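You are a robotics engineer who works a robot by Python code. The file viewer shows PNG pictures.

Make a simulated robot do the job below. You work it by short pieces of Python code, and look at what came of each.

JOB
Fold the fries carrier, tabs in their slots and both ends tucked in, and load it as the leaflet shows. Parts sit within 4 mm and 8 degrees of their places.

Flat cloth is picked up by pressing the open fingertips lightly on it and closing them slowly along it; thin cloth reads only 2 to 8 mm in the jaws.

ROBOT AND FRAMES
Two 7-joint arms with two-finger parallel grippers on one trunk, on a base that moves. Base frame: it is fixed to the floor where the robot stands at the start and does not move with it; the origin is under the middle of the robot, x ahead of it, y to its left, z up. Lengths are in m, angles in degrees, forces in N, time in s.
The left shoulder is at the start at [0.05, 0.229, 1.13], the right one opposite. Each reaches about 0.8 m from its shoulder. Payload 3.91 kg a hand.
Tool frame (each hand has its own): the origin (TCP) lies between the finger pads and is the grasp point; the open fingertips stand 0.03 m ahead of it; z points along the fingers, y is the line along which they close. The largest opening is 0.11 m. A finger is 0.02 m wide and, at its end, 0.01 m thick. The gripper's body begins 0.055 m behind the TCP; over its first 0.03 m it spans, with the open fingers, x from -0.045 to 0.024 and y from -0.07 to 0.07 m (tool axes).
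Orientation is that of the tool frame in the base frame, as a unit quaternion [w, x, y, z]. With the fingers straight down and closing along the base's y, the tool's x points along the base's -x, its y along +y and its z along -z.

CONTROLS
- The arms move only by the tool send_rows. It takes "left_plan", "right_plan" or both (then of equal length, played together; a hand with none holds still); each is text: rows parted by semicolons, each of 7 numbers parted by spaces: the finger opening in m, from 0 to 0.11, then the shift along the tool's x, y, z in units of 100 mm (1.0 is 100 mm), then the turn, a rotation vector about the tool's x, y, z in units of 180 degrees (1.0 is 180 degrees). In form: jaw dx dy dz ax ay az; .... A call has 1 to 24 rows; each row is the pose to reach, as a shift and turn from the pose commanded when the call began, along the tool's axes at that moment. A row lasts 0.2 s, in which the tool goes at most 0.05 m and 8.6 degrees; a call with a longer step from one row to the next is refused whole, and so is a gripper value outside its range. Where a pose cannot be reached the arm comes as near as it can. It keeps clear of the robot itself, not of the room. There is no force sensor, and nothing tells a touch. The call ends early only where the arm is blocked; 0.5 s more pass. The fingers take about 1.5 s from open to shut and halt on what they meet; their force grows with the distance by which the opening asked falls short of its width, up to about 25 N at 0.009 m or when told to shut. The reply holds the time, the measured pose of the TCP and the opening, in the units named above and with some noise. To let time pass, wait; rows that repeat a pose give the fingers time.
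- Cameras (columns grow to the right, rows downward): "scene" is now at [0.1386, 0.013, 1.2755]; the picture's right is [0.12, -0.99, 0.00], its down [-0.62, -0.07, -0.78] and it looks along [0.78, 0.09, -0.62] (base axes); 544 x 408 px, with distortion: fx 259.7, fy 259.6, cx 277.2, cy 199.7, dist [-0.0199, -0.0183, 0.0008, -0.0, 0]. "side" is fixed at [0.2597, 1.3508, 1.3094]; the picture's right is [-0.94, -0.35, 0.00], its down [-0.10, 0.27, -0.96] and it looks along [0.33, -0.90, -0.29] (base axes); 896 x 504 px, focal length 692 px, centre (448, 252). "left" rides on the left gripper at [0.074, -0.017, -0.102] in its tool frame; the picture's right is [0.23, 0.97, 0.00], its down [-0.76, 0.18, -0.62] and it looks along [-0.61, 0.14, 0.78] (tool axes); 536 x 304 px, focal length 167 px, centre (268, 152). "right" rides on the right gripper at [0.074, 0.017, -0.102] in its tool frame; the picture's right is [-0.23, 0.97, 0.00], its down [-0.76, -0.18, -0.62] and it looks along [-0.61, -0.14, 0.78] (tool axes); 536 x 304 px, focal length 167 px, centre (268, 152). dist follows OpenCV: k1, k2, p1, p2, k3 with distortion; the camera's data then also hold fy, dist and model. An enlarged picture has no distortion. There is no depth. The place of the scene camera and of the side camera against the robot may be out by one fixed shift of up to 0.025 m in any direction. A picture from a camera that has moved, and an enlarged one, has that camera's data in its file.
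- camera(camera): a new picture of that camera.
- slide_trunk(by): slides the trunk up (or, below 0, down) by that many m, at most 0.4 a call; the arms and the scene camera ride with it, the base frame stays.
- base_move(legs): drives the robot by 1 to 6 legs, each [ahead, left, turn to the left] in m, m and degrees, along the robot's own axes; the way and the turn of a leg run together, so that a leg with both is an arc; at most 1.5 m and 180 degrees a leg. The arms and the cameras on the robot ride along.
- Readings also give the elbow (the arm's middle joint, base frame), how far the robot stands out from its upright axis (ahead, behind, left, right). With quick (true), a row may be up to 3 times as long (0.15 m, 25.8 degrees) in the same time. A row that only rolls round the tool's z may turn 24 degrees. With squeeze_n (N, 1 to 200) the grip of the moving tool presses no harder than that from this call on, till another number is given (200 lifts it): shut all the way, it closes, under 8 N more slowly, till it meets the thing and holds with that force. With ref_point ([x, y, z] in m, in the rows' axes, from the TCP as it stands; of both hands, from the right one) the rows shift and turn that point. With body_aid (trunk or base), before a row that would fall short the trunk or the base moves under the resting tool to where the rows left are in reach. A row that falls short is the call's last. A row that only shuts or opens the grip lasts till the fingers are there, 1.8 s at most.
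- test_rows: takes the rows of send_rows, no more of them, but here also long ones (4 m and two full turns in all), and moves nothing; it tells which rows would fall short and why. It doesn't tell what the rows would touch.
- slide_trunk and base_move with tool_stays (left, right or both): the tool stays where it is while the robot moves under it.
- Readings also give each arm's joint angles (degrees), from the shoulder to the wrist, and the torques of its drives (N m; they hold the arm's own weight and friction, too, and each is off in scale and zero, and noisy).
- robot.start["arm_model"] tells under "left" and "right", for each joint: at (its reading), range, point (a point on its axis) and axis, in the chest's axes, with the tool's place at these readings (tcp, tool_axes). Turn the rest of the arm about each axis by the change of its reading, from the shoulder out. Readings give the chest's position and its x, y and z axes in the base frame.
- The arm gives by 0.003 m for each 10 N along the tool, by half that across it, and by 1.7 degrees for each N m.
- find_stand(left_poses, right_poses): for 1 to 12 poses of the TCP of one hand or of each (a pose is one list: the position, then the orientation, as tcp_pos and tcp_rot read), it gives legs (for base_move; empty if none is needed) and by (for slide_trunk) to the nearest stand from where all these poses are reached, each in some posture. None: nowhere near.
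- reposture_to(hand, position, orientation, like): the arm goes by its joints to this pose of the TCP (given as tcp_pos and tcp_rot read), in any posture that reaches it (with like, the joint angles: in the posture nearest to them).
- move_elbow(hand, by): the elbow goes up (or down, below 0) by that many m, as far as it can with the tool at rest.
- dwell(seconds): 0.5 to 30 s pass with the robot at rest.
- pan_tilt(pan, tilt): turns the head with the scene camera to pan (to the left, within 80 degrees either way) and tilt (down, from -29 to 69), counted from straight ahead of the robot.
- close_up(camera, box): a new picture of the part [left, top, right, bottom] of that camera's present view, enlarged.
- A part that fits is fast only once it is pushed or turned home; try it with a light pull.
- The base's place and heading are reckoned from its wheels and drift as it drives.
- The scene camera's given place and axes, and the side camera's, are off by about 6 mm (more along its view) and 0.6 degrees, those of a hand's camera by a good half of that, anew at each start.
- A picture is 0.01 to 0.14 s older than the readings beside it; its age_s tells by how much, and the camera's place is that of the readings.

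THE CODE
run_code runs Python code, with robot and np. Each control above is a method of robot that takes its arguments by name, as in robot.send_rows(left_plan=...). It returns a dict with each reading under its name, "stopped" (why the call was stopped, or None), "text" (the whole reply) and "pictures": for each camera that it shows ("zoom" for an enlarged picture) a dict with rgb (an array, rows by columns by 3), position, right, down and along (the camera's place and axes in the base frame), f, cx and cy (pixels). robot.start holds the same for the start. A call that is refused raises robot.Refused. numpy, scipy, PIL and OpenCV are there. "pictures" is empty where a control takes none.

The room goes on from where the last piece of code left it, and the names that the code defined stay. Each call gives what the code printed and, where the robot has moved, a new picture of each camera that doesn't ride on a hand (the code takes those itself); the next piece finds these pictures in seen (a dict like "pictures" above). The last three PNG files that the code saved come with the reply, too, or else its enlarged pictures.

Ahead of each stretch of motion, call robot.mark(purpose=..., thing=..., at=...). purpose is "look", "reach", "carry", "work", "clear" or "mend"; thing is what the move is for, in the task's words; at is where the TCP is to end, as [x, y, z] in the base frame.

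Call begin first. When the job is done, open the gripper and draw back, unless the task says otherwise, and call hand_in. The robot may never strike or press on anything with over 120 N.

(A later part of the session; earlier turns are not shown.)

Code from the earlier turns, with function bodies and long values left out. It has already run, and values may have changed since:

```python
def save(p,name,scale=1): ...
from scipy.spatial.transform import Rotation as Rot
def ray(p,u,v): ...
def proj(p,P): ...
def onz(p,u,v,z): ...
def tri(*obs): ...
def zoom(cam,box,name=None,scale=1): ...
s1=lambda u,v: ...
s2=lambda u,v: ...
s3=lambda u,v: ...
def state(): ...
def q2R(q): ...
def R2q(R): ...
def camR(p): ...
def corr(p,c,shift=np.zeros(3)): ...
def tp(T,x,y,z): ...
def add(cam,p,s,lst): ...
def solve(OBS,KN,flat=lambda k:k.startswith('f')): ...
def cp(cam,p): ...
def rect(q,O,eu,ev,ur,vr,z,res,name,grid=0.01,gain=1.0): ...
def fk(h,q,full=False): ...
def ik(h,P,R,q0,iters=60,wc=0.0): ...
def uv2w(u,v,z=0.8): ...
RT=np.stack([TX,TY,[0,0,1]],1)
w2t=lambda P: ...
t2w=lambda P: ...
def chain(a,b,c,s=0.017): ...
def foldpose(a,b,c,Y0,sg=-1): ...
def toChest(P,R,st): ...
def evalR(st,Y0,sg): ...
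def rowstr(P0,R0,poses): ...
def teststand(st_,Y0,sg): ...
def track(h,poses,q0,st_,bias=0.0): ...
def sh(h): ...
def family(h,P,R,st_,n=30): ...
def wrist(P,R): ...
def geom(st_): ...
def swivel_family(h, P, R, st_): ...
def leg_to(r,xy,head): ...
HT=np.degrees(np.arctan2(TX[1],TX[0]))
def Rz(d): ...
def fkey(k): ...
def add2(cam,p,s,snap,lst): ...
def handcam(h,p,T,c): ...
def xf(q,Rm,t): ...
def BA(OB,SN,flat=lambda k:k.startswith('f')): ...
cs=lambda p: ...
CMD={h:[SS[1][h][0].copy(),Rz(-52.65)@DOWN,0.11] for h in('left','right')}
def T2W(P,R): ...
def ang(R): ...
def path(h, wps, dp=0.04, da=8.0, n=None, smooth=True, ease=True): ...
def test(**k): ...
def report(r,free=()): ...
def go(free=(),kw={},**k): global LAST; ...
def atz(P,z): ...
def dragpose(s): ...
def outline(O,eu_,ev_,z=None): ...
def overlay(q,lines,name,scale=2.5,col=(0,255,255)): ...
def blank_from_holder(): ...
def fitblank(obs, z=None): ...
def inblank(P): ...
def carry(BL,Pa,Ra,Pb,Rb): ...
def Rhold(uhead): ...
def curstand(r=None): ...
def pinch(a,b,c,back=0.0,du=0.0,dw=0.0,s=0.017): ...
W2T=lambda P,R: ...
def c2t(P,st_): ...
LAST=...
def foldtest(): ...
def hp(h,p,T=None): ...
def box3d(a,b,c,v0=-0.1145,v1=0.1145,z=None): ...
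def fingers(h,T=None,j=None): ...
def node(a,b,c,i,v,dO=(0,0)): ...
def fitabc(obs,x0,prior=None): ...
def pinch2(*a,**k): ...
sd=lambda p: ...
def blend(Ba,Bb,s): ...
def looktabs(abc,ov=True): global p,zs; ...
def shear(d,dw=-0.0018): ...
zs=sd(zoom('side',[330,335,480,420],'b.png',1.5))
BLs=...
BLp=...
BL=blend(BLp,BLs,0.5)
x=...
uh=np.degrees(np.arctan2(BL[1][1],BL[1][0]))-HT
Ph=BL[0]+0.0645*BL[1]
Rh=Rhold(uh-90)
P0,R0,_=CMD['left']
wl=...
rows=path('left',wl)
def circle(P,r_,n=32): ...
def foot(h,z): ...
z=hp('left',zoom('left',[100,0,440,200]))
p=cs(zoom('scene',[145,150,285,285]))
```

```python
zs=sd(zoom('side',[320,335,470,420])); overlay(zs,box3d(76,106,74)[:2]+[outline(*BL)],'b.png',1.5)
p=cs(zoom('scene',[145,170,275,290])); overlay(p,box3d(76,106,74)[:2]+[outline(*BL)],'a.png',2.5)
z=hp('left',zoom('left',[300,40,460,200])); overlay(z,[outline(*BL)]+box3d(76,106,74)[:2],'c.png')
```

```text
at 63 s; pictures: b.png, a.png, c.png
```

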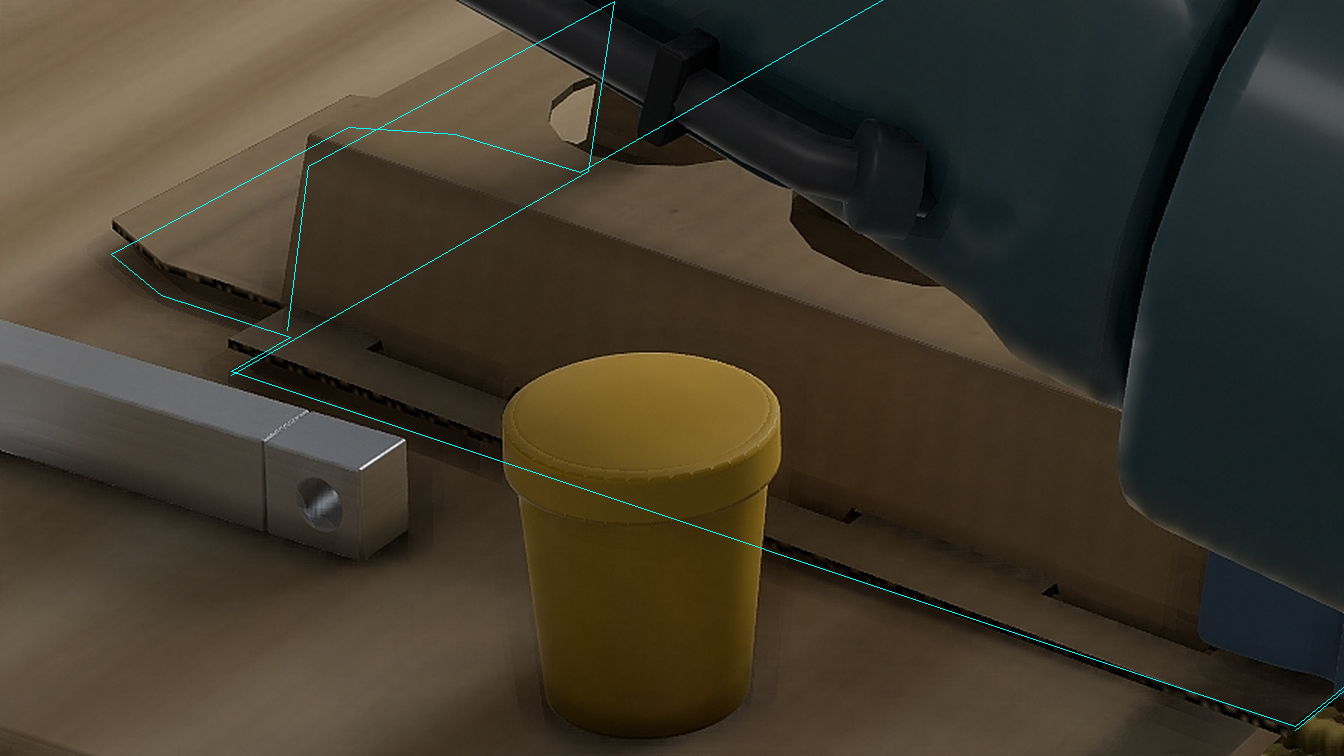

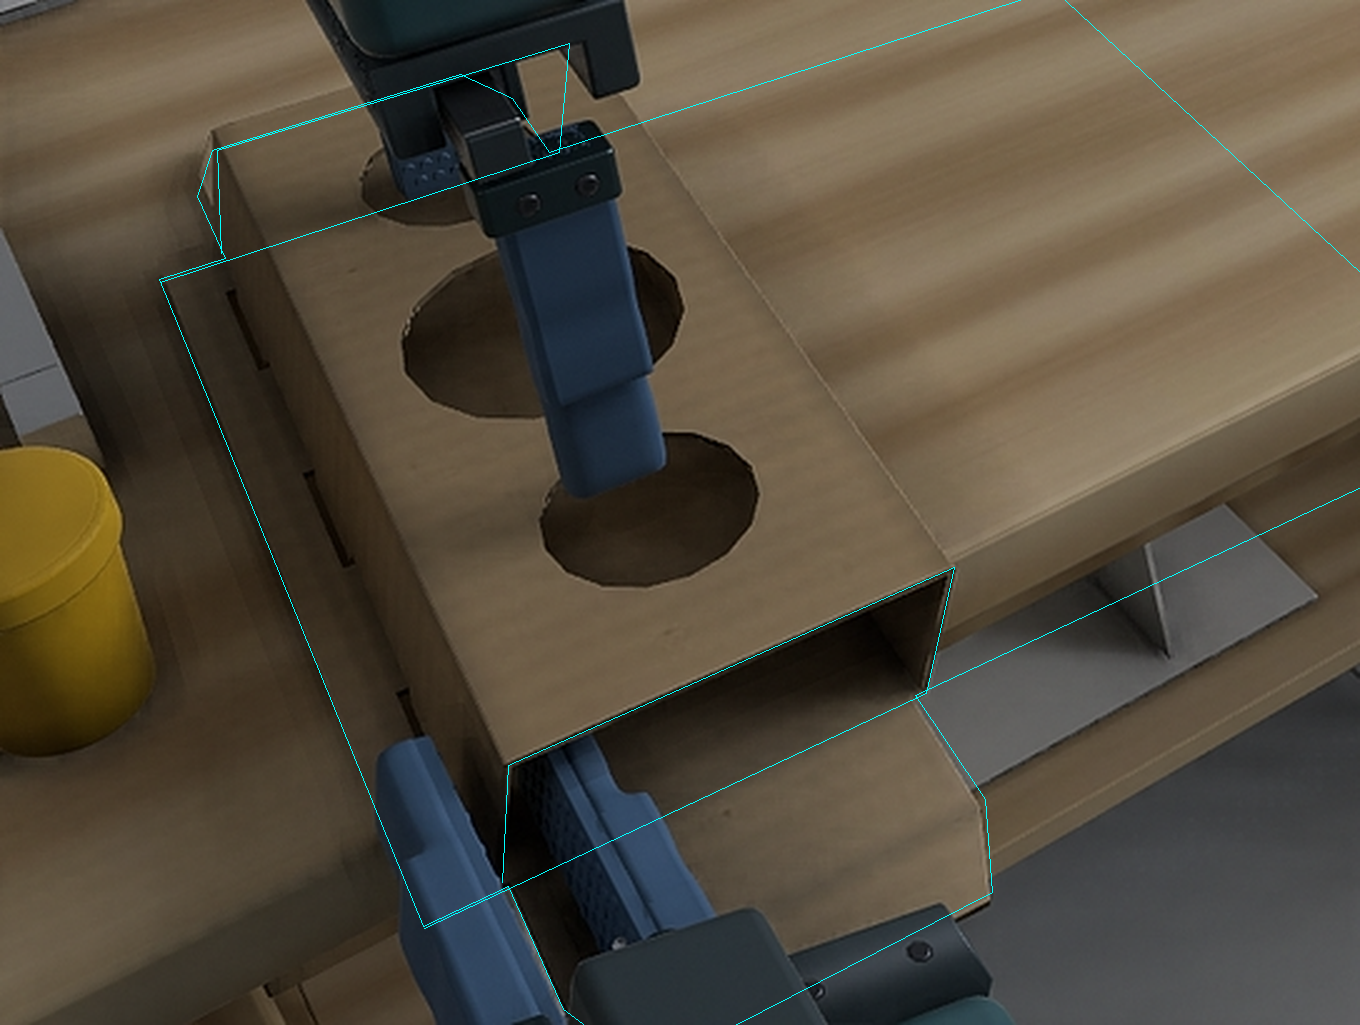

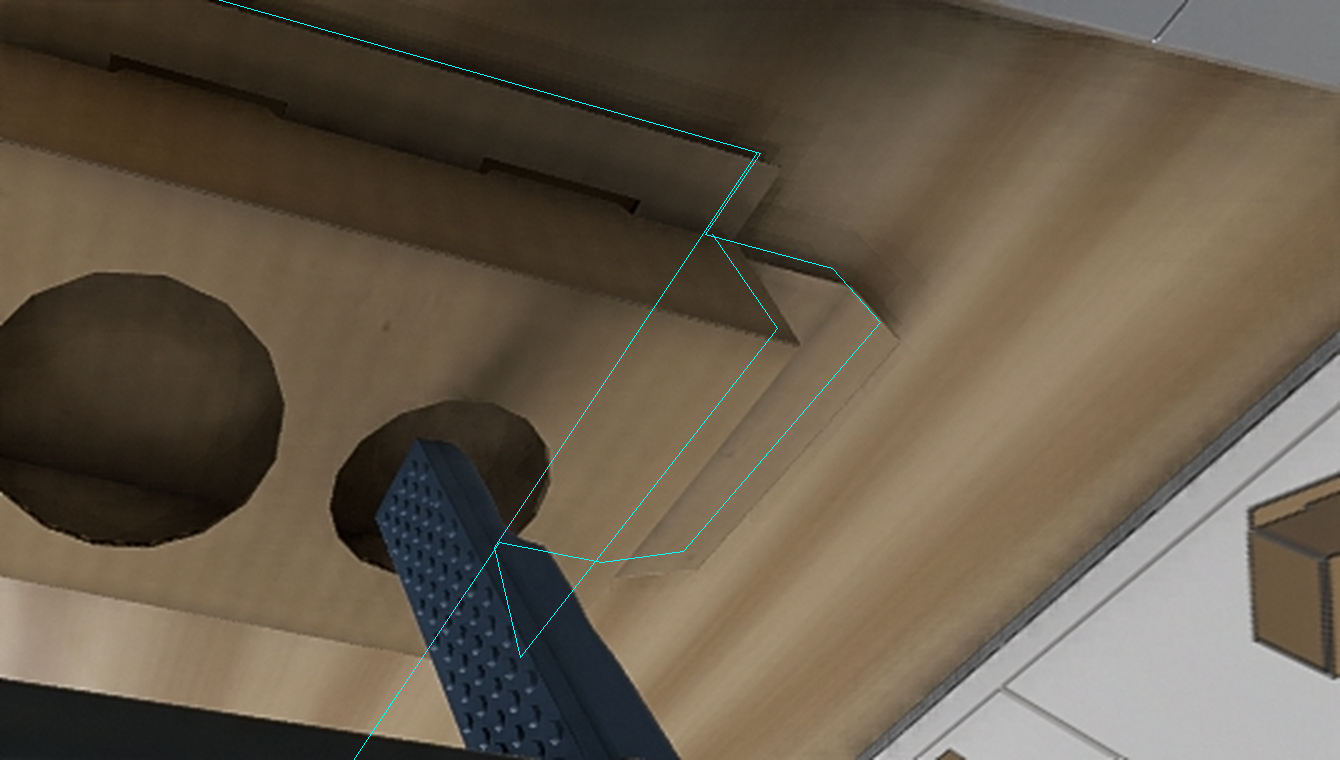

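```python
Pr,Rr=pinch2(76,106,74,s=0.016)
print(RT.T@(Pr-CMD['right'][0])*1000)
rl=[(0.11,atz(Ph,z_),Rh) for z_ in (0.870,0.860,0.848,0.838,0.832,0.828,0.8245,0.8245)]
rr=[(0.012,Pr+[0,0,0.001],Rr)]*2+[(0.009,Pr,Rr)]*6
r=go(left=rl,right=rr)
r=go(right=[(0.0,Pr,Rr)])
zs=sd(zoom('side',[330,335,480,420])); overlay(zs,box3d(76,106,74)[:2]+[outline(*BL)],'b.png',1.5)
z=hp('left',zoom('left',[60,0,460,200]),(np.array(LAST['left_tcp_pos']),CMD['left'][1])); overlay(z,box3d(76,106,74),'a.png')
```

```text
[-0.4003 -0.5807  0.122 ]
left at [0.0846 0.1447 0.8321] err mm [-0.5  0.2  7.6] deg [ 0.    0.   -0.03] open 0.1097 q [106.8, 46.5, -110.6, 98.5, 100.3, -80.3, -1.4] tq [9.28, -1.86, 3.31, 0.1, 0.18, 0.48, 0.03]
right at [-0.0367  0.1984  0.8181] err mm [0.7 0.8 0. ] deg [-0.   -0.18 -0.16] open 0.0087 q [61.2, 0.4, -107.5, 109.8, 145.6, 75.9, -70.6] tq [10.09, -2.1, 5.67, 4.31, -1.07, 0.02, -0.12]
t 65.6 chest [0.1644, 0.6608, 1.01] stopped None ["left joints allow a turn about the tool's z of: [170.0, -170.0]", "right joints allow a turn about the tool's z of: [150.0, -130.0]"]
left at [0.0844 0.1444 0.8321] err mm [-0.7 -0.1  7.6] deg [-0.16 -0.01  0.13] open 0.1097 q [106.7, 46.5, -110.6, 98.5, 100.3, -80.2, -1.2] tq [9.37, -1.05, 3.43, 0.24, 0.12, 0.32, -0.06]
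right at [-0.0376  0.1977  0.8196] err mm [-0.2  0.2  1.5] deg [ 0.33 -0.32 -0.17] open 0.0011 q [61.1, 0.3, -107.5, 109.8, 145.4, 76.0, -70.5] tq [9.02, -1.2, 5.2, 3.68, -0.75, 0.51, -0.22]
t 66.2 chest [0.1644, 0.6609, 1.0101] stopped None ["right joints allow a turn about the tool's z of: [150.0, -130.0]"]
at 66 s; pictures: scene, side, b.png, a.png
```

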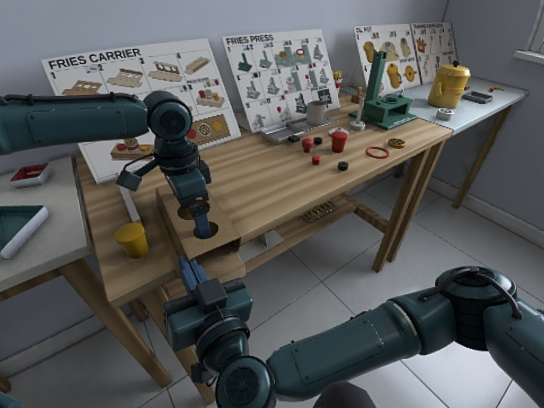

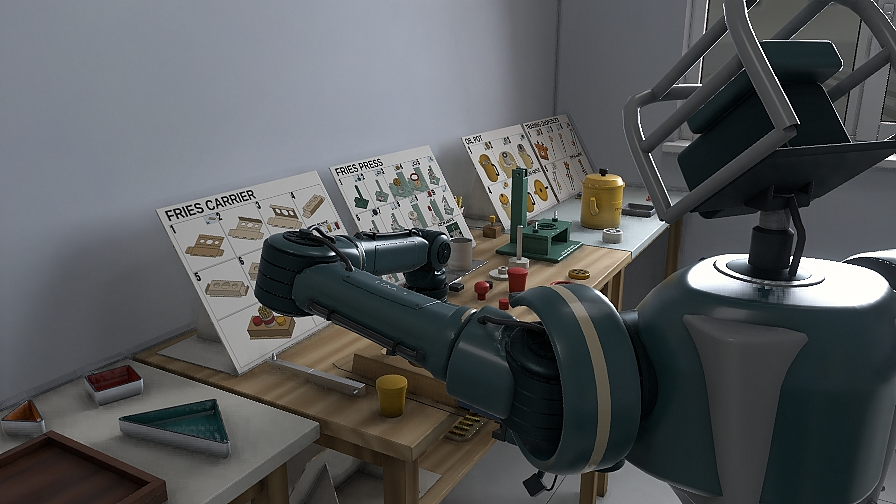

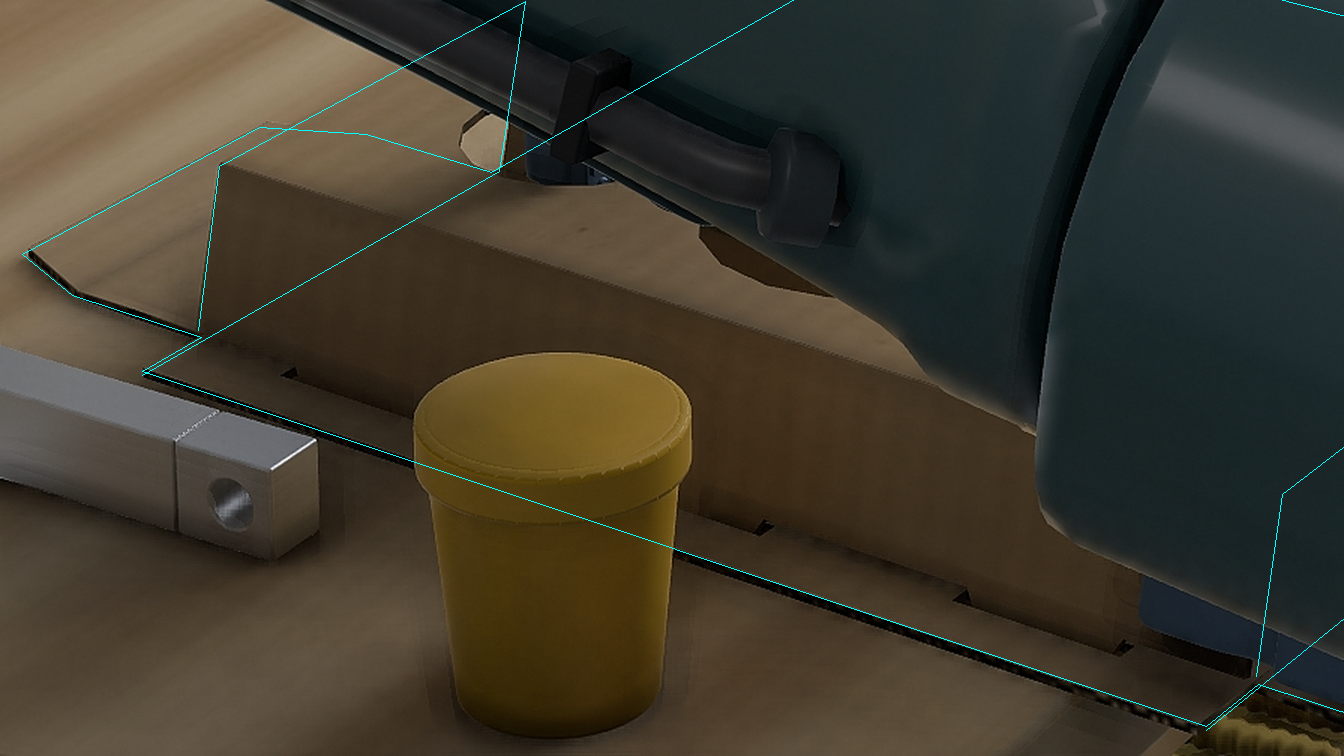

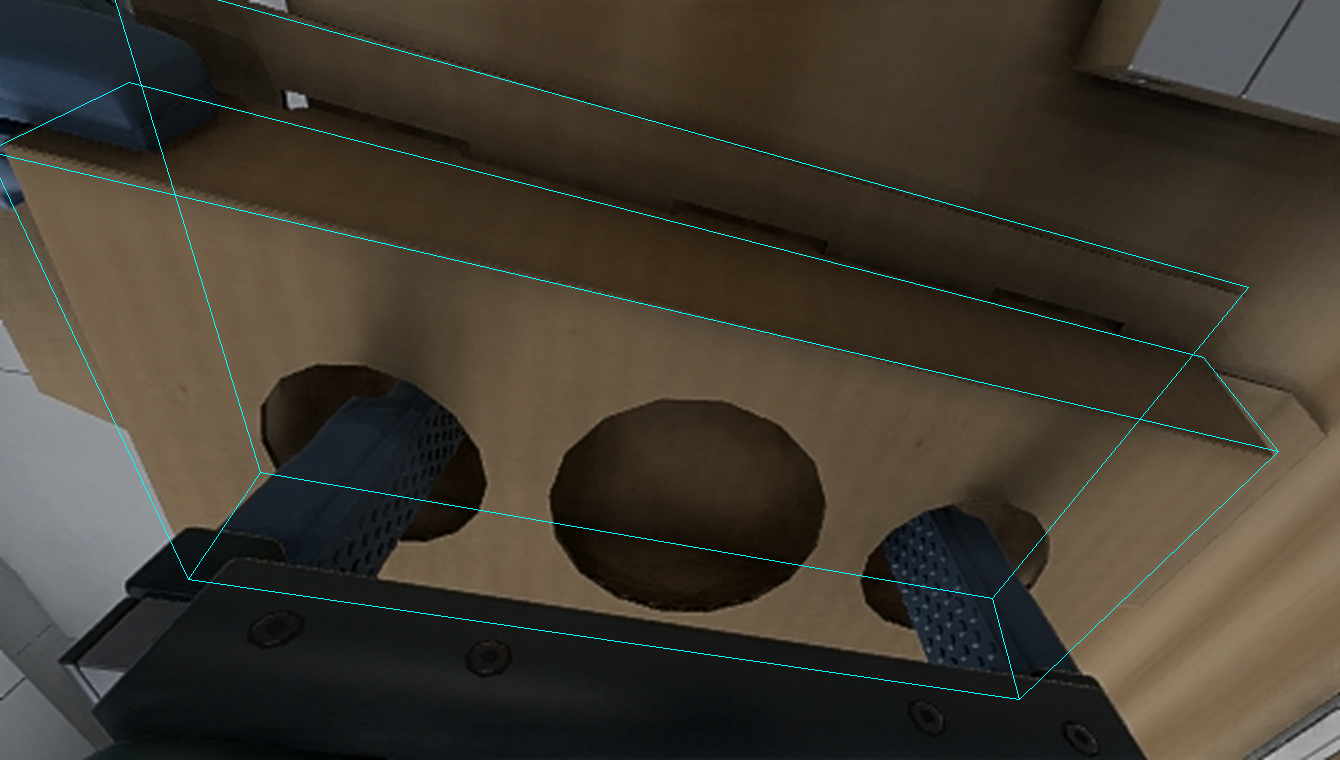

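```python
r=go(right=[(0.0,*pinch2(76,106,74,s=0.016,dw=d,du=d*0.25)) for d in (0.001,0.002,0.0035,0.005,0.005)])
zs=sd(zoom('side',[330,335,480,420])); overlay(zs,box3d(76,106,74)[:2]+[outline(*BL)],'b.png',1.5)
```

```text
left at [0.085  0.1432 0.832 ] err mm [-0.  -1.4  7.5] deg [-0.09  0.08  0.13] open 0.1097 q [106.7, 46.5, -110.6, 98.5, 100.3, -80.1, -0.9] tq [9.79, -0.92, 2.86, -0.02, 0.1, 0.09, -0.21]
right at [-0.0366  0.1955  0.8222] err mm [ 0.8 -0.8 -0.9] deg [-0.17 -0.27 -0.16] open 0.001 q [61.5, 0.7, -107.1, 110.5, 145.9, 76.1, -71.1] tq [8.57, -2.56, 4.76, 4.22, -0.99, -0.14, -0.02]
t 67.9 chest [0.1644, 0.6607, 1.01] stopped None ["right joints allow a turn about the tool's z of: [150.0, -130.0]"]
at 68 s; pictures: scene, side, b.png
```

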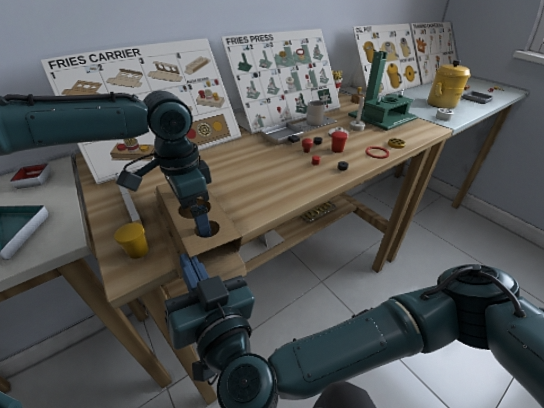

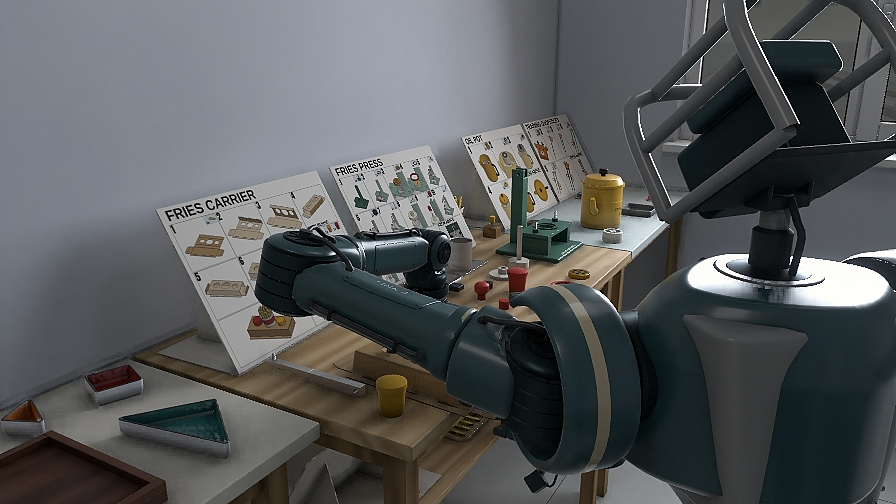

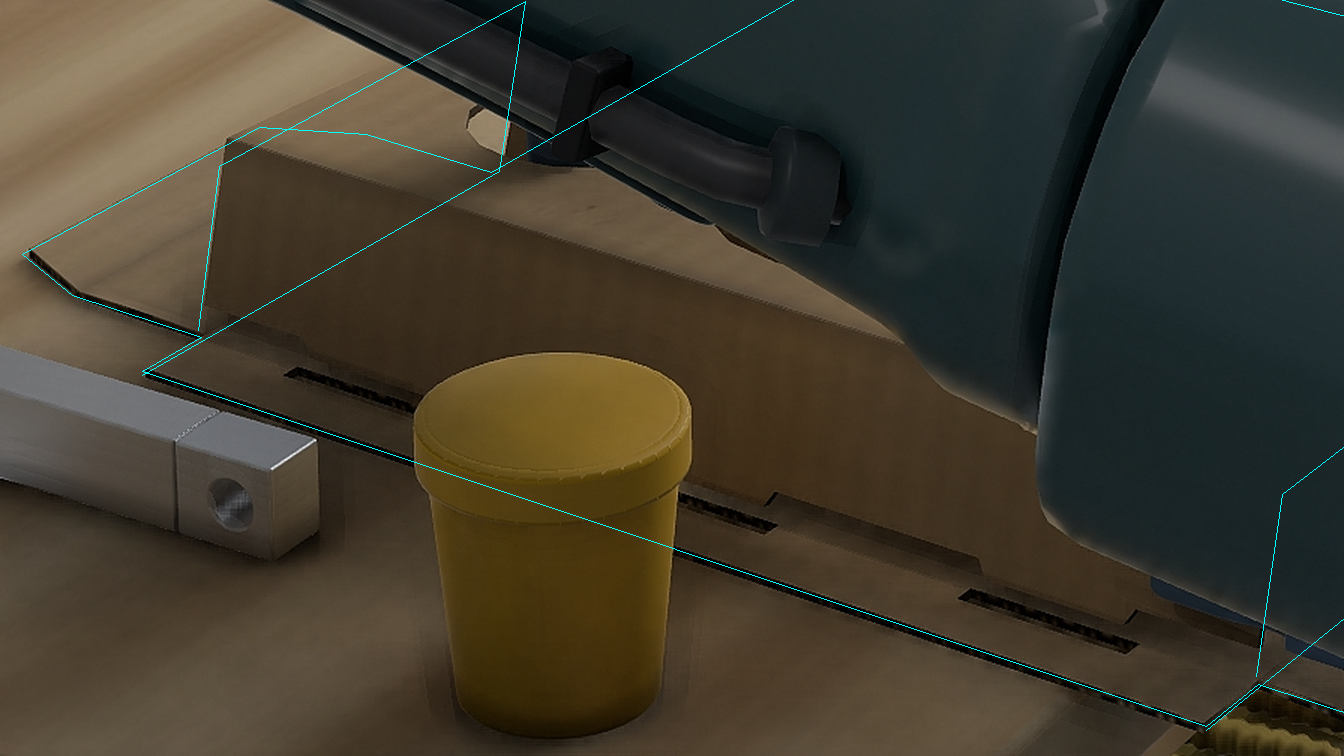

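```python
Pn,Rn=pinch2(95,85,90,s=0.016)
Pm,Rm2=pinch2(86,94,81,s=0.016)
r=go(right=path('right',[(0.0,Pm,Rm2),(0.0,Pn,Rn)],n=6))
p=cs(zoom('scene',[145,175,265,285])); overlay(p,box3d(95,85,90)[:2],'a.png')
zs=sd(zoom('side',[330,335,480,420])); overlay(zs,box3d(95,85,90)[:2],'b.png',1.5)
z=hp('left',zoom('left',[100,0,460,140]),(np.array(LAST['left_tcp_pos']),CMD['left'][1])); overlay(z,[],'c.png')
```

```text
left at [0.085  0.1432 0.832 ] err mm [-0.  -1.4  7.5] deg [-0.09  0.08  0.13] open 0.1097 q [106.7, 46.5, -110.6, 98.5, 100.3, -80.1, -1.1] tq [9.63, -1.04, 3.21, 0.04, 0.04, 0.16, -0.17]
right at [-0.037   0.2024  0.8252] err mm [-0.  -0.3 -1.7] deg [ 0.09 -0.08 -0.03] open 0.0011 q [65.8, -1.8, -110.2, 110.3, 148.8, 79.2, -81.7] tq [10.18, -3.09, 5.42, 4.13, -1.23, -0.51, -0.11]
t 69.7 chest [0.1644, 0.6605, 1.0102] stopped None ["right joints allow a turn about the tool's z of: [160.0, -110.0]"]
at 70 s; pictures: scene, side, a.png, b.png, c.png
```

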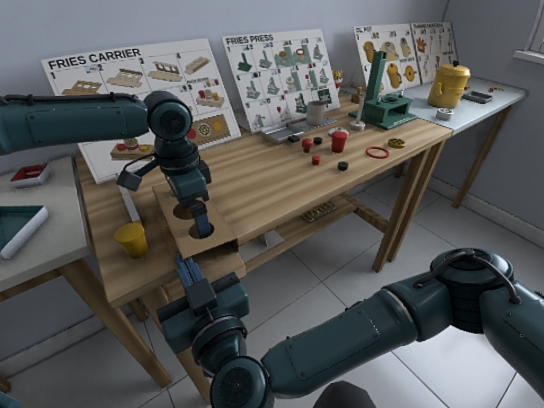

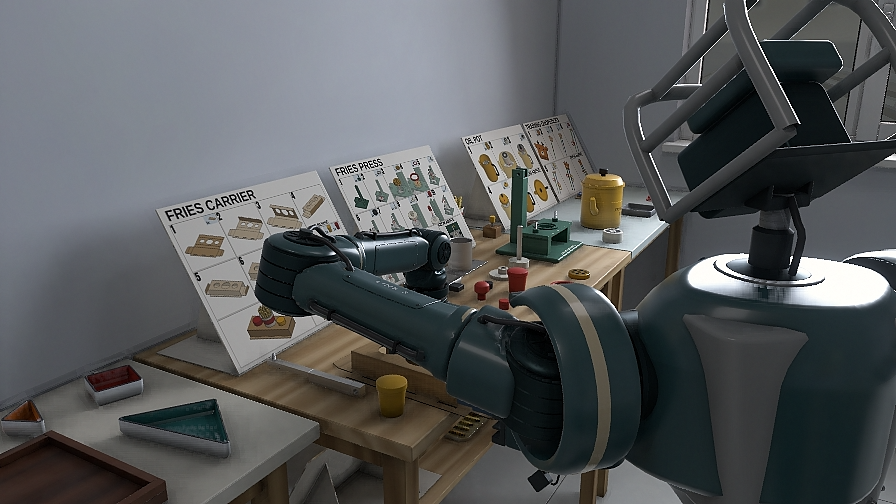

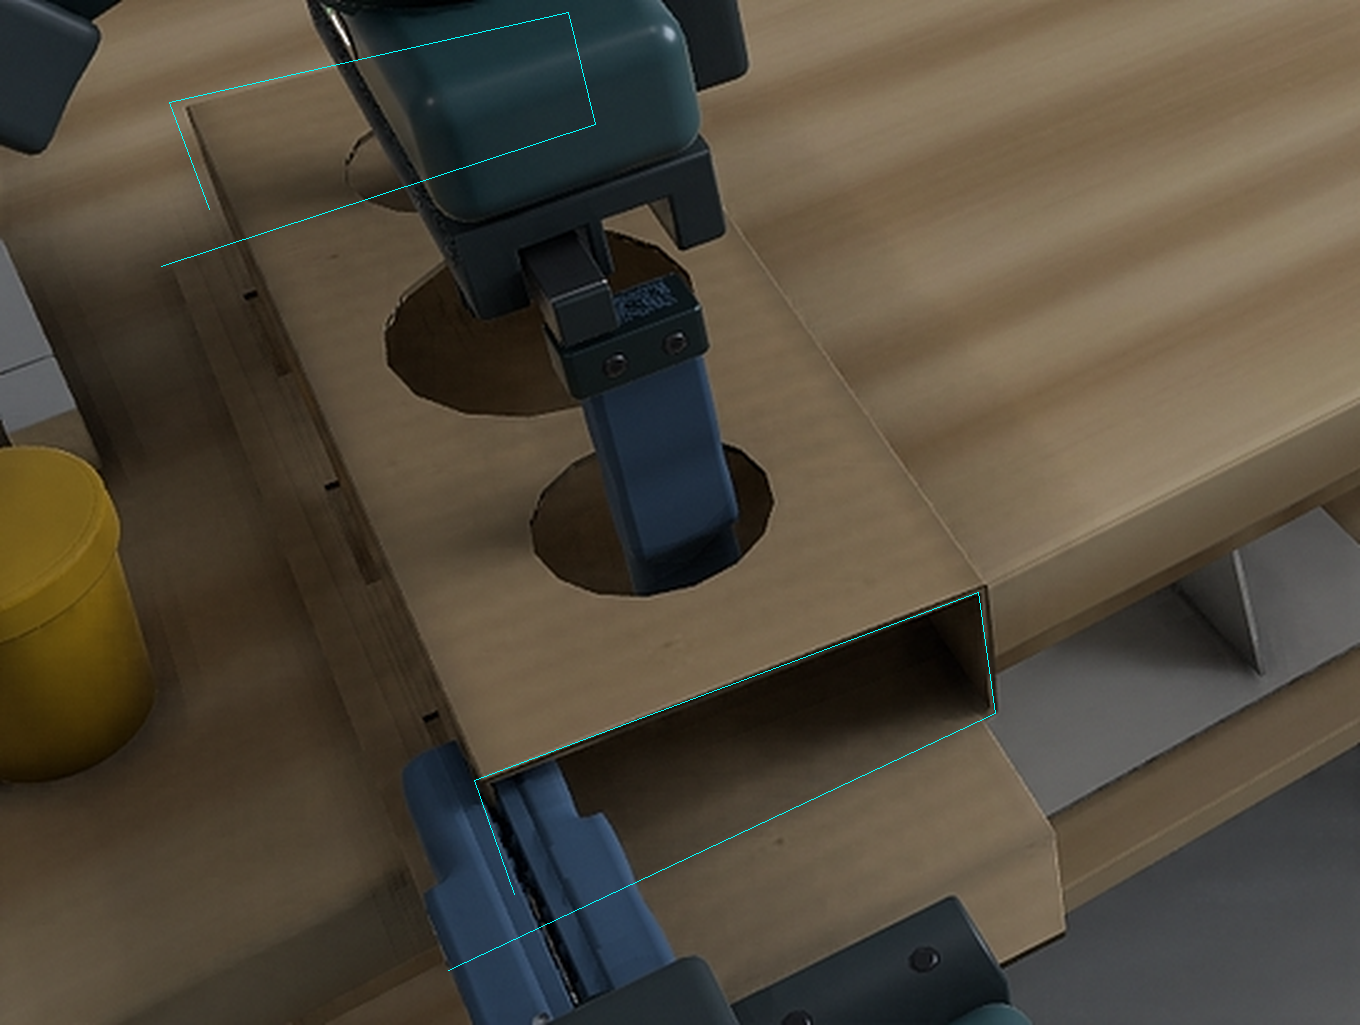

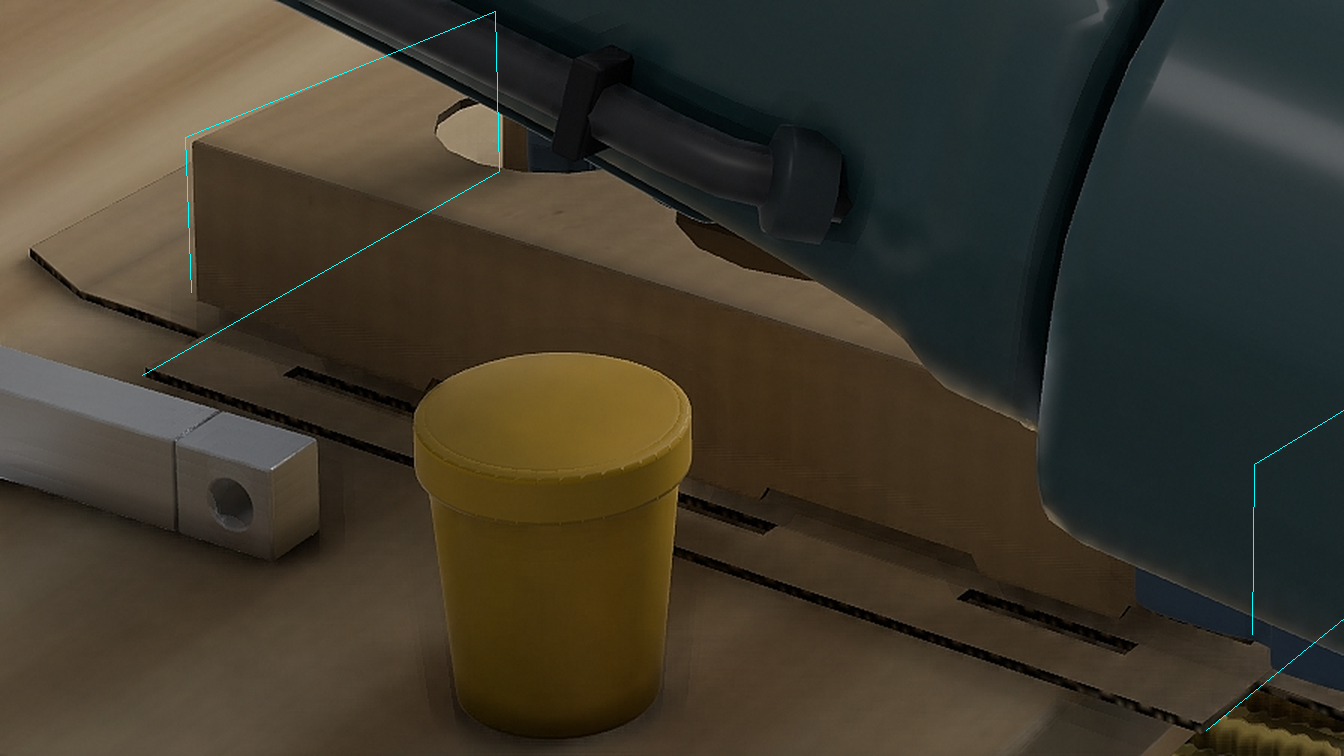

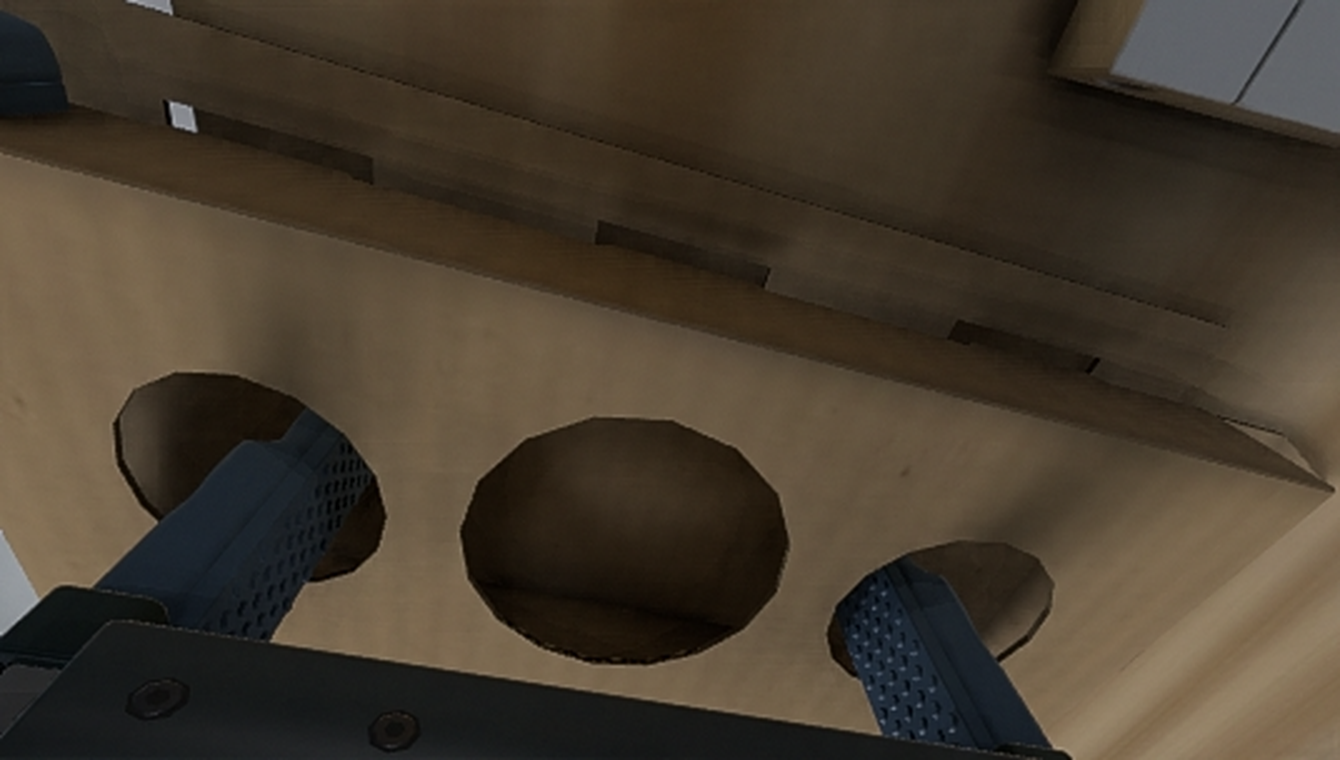

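```python
BLold=BL
BLs=fitblank([(zs,1.5,[(0,114.5,146,369),(0,-114.5,1205,726),(11.6,92,283,375),(16.2,92,297,366),(11.6,-57.5,957,599),(11.6,-92,1129,653),(16.2,-92,1141,644),(24.5,166,30,249)])])
BLp=fitblank([(p,2.5,[(11.6,92,242,294),(11.6,17.2,324,485),(11.6,-17.2,366,585),(11.6,-57.5,422,716),(102.7,-114.5,982,717),(102.7,-146,1055,828),(93.8,-166,1066,931)])])
BL=blend(BLp,BLs,0.5)
x=fitabc([(zs,1.5,[(3,0.1145,194,143),(4,0.1145,199,299)]),(p,2.5,[(3,-0.1145,482,782),(2,-0.1145,985,587),(3,0.1145,188,106)])],[95,85,90],[.1,.1,.1])
print(chain(*x,s=0.0343))
# tab tip from side (height) and from the left hand camera (offset)
for nm,uu in (('tab corner',15),):
    print(inblank(tri((zs,1122/1.5,617/1.5),(z,178/2.5,130/2.5))[0]),tri((zs,1122/1.5,617/1.5),(z,178/2.5,130/2.5)))
print('slot corner',inblank(tri((zs,1129/1.5,653/1.5),(z,163/2.5,99/2.5))[0]),tri((zs,1129/1.5,653/1.5),(z,163/2.5,99/2.5)))
```

```text
res mm [[0.3, -0.5], [0.1, -0.7], [0.3, -0.0], [-0.0, -0.4], [-0.1, 0.0], [-0.2, 1.0], [-0.4, 0.0], [0.2, 0.5]]
O table [0.0896 0.2078 0.8017] u heading -93.85034984914648
res mm [[0.4, -0.2], [0.2, 0.1], [-0.3, 0.1], [-0.3, 0.3], [0.1, -0.3], [-0.5, -0.1], [0.5, 0.2]]
O table [0.0902 0.2076 0.8017] u heading -94.15398617806645
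abc [92.9 88.5 88. ] res [-1.  0. -1. -1.  3.  1.  1.  1. -2. -0. -0.  0. -0.]
(array([0.0148, 0.0052]), np.float64(4.702754910932457))
[ 15.7516 -87.0426] (array([0.5642, 0.4871, 0.8047]), [0.0014, 0.0014])
slot corner [ 12.4428 -90.7394] (array([0.5614, 0.4912, 0.8007]), [0.0012, 0.0012])
at 70 s; pictures: none, as the robot has not moved
```

```python
robot.mark(purpose='work',thing='fries carrier',at=[float(x) for x in pinch(90,90,90)[0]])
Pc,Rc,_=CMD['right']; Rn=Rot.from_rotvec(-BL[2]*np.radians(0.6)).as_matrix()@Rz(-0.3)@Rc
rows=[(0.0,Pc-0.0012*BL[1]+[0,0,-d],Rn) for d in (0.0005,0.002,0.004,0.006,0.0068,0.0068)]
r=go(right=rows)
p=cs(zoom('scene',[145,175,265,285])); overlay(p,box3d(90,90,90)[:2],'a.png')
zs=sd(zoom('side',[330,335,480,420])); overlay(zs,box3d(90,90,90)[:2],'b.png',1.5)
z=hp('left',zoom('left',[100,0,460,140]),(np.array(LAST['left_tcp_pos']),CMD['left'][1])); overlay(z,[],'c.png')
```

```text
left at [0.085  0.1433 0.832 ] err mm [-0.1 -1.3  7.5] deg [-0.09  0.08  0.13] open 0.1097 q [106.7, 46.5, -110.6, 98.5, 100.3, -80.1, -1.1] tq [9.05, -1.04, 3.38, -0.3, 0.06, 0.17, -0.23]
right at [-0.0374  0.2047  0.8194] err mm [-0.5  0.8 -0.7] deg [ 0.11 -0.07 -0.14] open 0.001 q [65.2, -2.4, -110.7, 109.4, 148.3, 79.6, -81.9] tq [8.86, -2.1, 4.5, 3.36, -0.84, -0.17, -0.07]
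t 70.9 chest [0.1643, 0.6607, 1.0103] stopped None ["right joints allow a turn about the tool's z of: [160.0, -110.0]"]
at 71 s; pictures: scene, side, a.png, b.png, c.png
```

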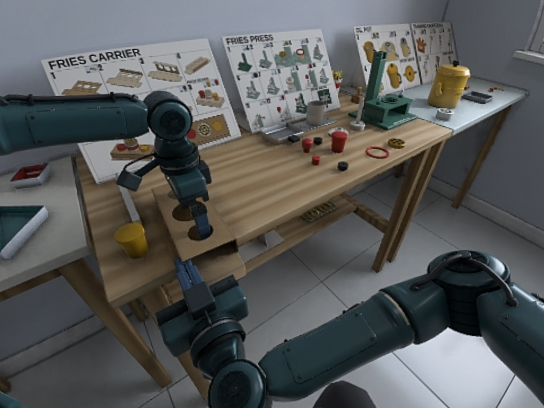

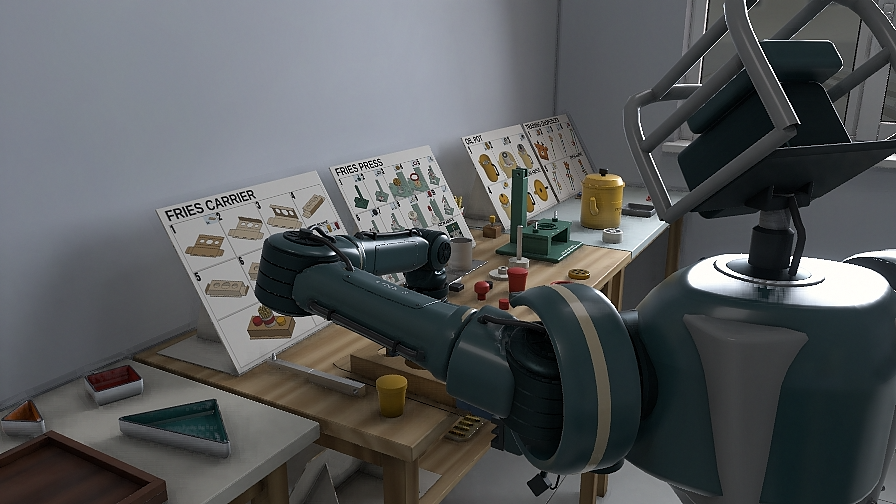

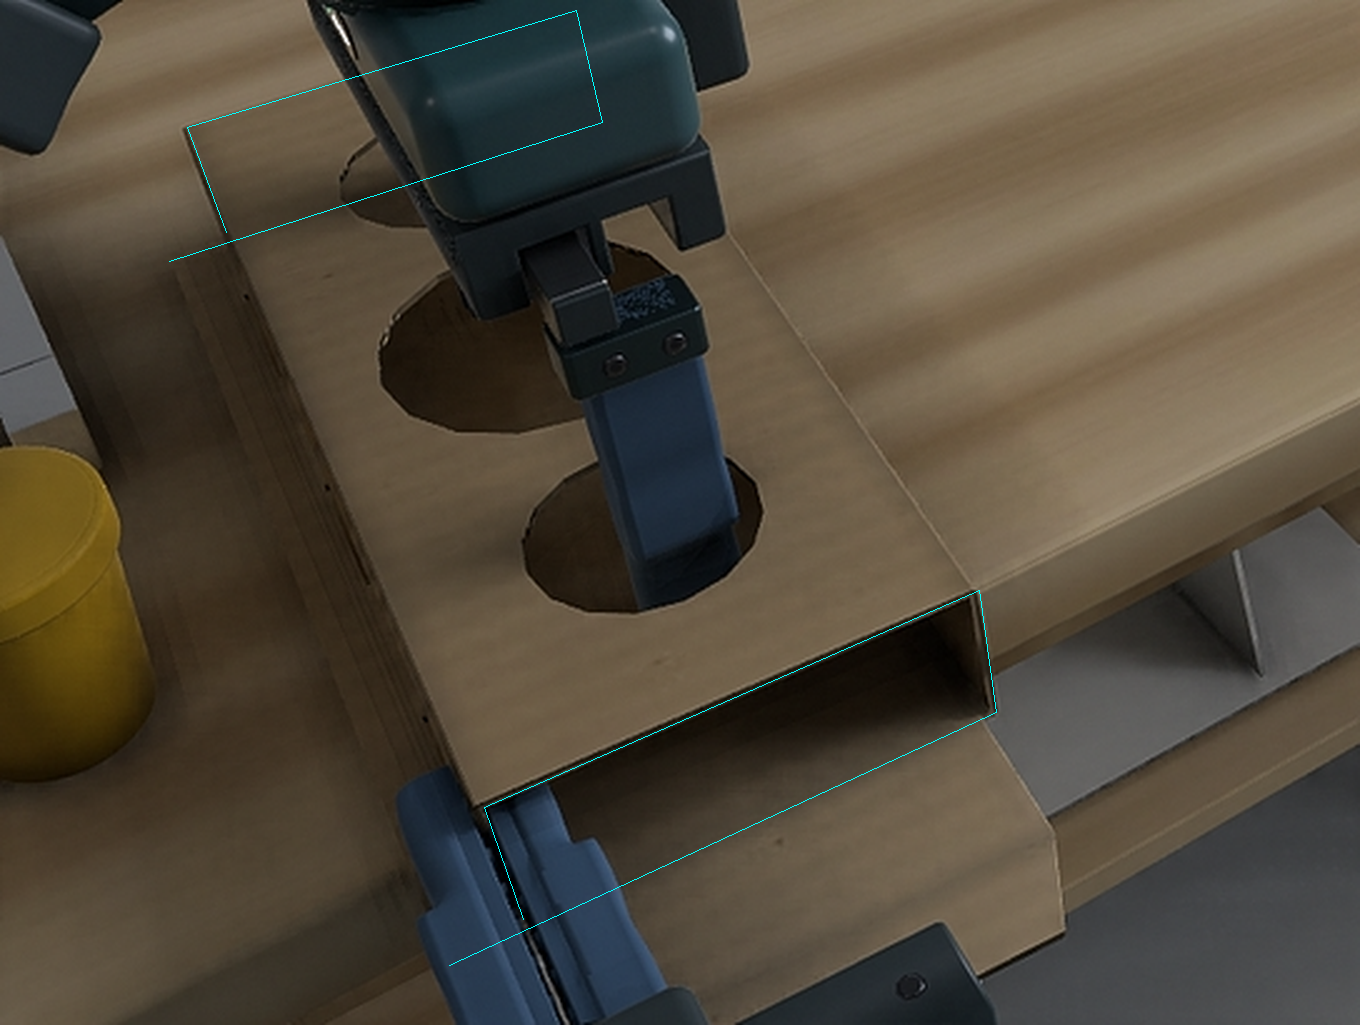

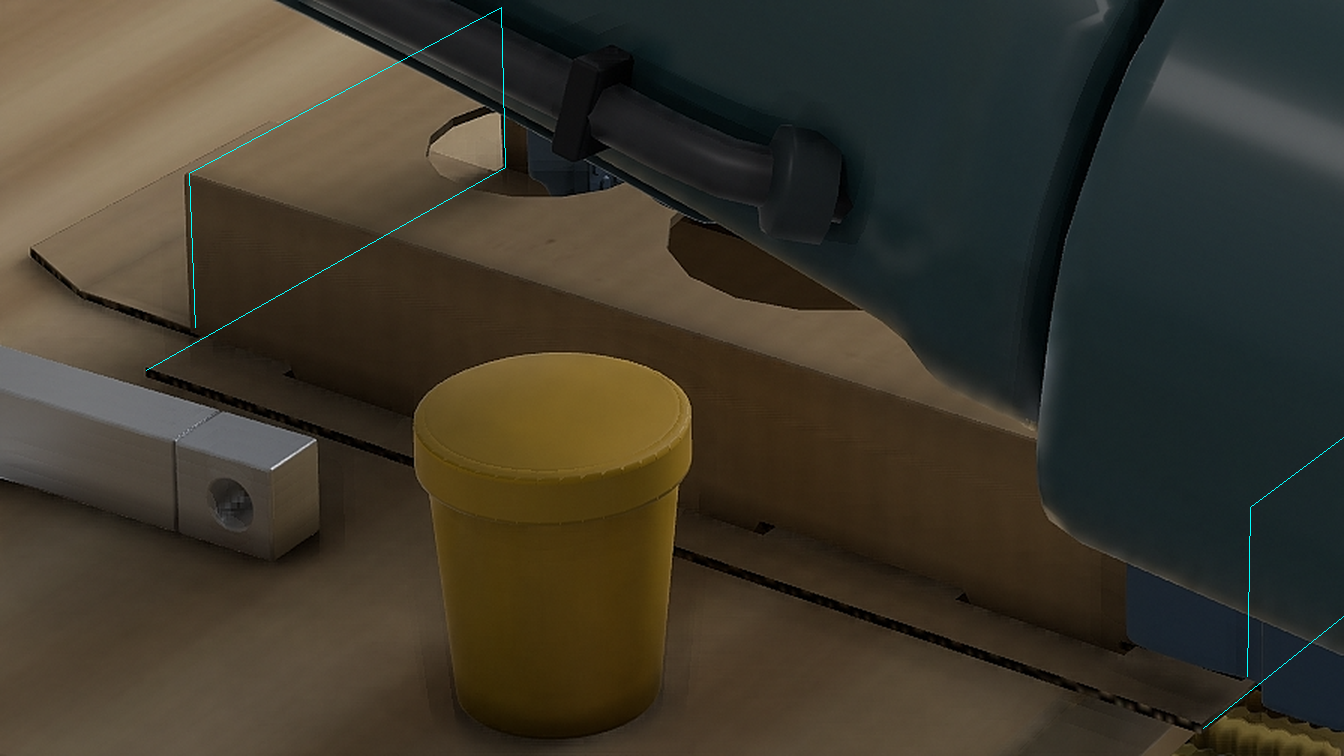

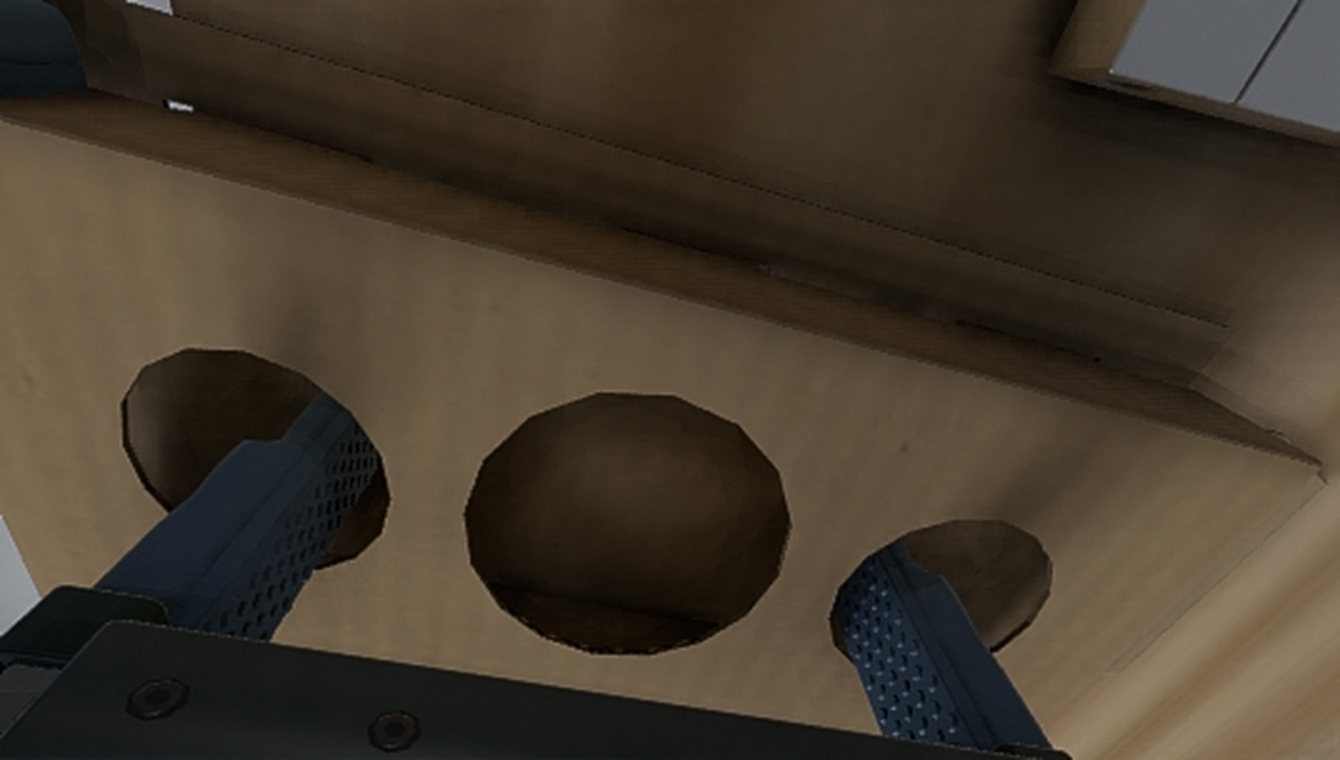

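```python
Pc,Rc,_=CMD['right']; e_v=BL[2]
robot.mark(purpose='clear',thing='fries carrier',at=[float(x) for x in Pc-0.075*e_v+[0,0,0.004]])
r=go(right=[(0.012,Pc,Rc)]+[(0.012,Pc-d*e_v+[0,0,dz],Rc) for d,dz in ((0.008,0.001),(0.025,0.002),(0.05,0.004),(0.07,0.004),(0.075,0.004))],free=('right',))
p=cs(zoom('scene',[145,175,265,285])); overlay(p,box3d(90,90,90)[:2],'a.png')
zs=sd(zoom('side',[330,335,480,420])); overlay(zs,box3d(90,90,90)[:2],'b.png',1.5)
```

```text
!!! t: 72.7
left_tcp_pos: [0.6372, 0.4194, 0.832]
left_tcp_rot: [0.0, 0.782, 0.623, -0.001]
left_opening: 0.1097
left_joint angles: [106.7, 46.5, -110.7, 98.5, 100.2, -80.1, -1.1]
left_joint torques: [9.38, -0.7, 2.81, -0.09, 0.09, 0.12, -0.16]
left_elbow: [0.6783, 0.7153, 1.0696]
right_tcp_pos: [0.468, 0.515, 0.822]
right_tcp_rot: [0.703, 0.079, 0.702, -0.087]
right_opening: 0.012
right_joint angles: [63.1, 0.4, -114.9, 120.3, 144.0, 88.5, -84.9]
right_joint torques: [8.05, -2.74, 5.15, 3.89, -1.14, 0.0, -0.05]
right_elbow: [0.1908, 0.2707, 0.8633]
right hand out of reach, approached as far as the arm can: row 5 (row 5: the arm would meet the robot's body; short by 0.011 m and 0.0 degrees)
right joints allow a turn about the tool's z of: [170.0, -110.0]
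trunk travel left (down, up): [-0.231, 0.272]
robot x, y, heading: [0.1648, 0.6614, -52.7]
stands out: [0.539, 0.295, 0.511, 0.295]
chest position: [0.1631, 0.662, 1.0107]
chest axes: [[0.6066, -0.795, 0.0011], [0.795, 0.6066, 0.0005], [-0.001, 0.0006, 1.0]]
head pan, tilt: [6.8, 38.6]
left at [0.085  0.1432 0.832 ] err mm [-0.  -1.4  7.5] deg [-0.09  0.08  0.13] open 0.1097 q [106.7, 46.5, -110.7, 98.5, 100.2, -80.1, -1.1] tq [9.38, -0.7, 2.81, -0.09, 0.09, 0.12, -0.16]
right at [-0.0976  0.2098  0.822 ] err mm [14.2  0.6 -2.1] deg [-0.04 -0.15 -0.13] open 0.012 q [63.1, 0.4, -114.9, 120.3, 144.0, 88.5, -84.9] tq [8.05, -2.74, 5.15, 3.89, -1.14, 0.0, -0.05]
t 72.7 chest [0.1631, 0.662, 1.0107] stopped None ["right hand out of reach, approached as far as the arm can: row 5 (row 5: the arm would meet the robot's body; short by 0.011 m and 0.0 degrees)", "right joints allow a turn about the tool's z of: [170.0, -110.0]"]
at 73 s; pictures: scene, side, a.png, b.png
```

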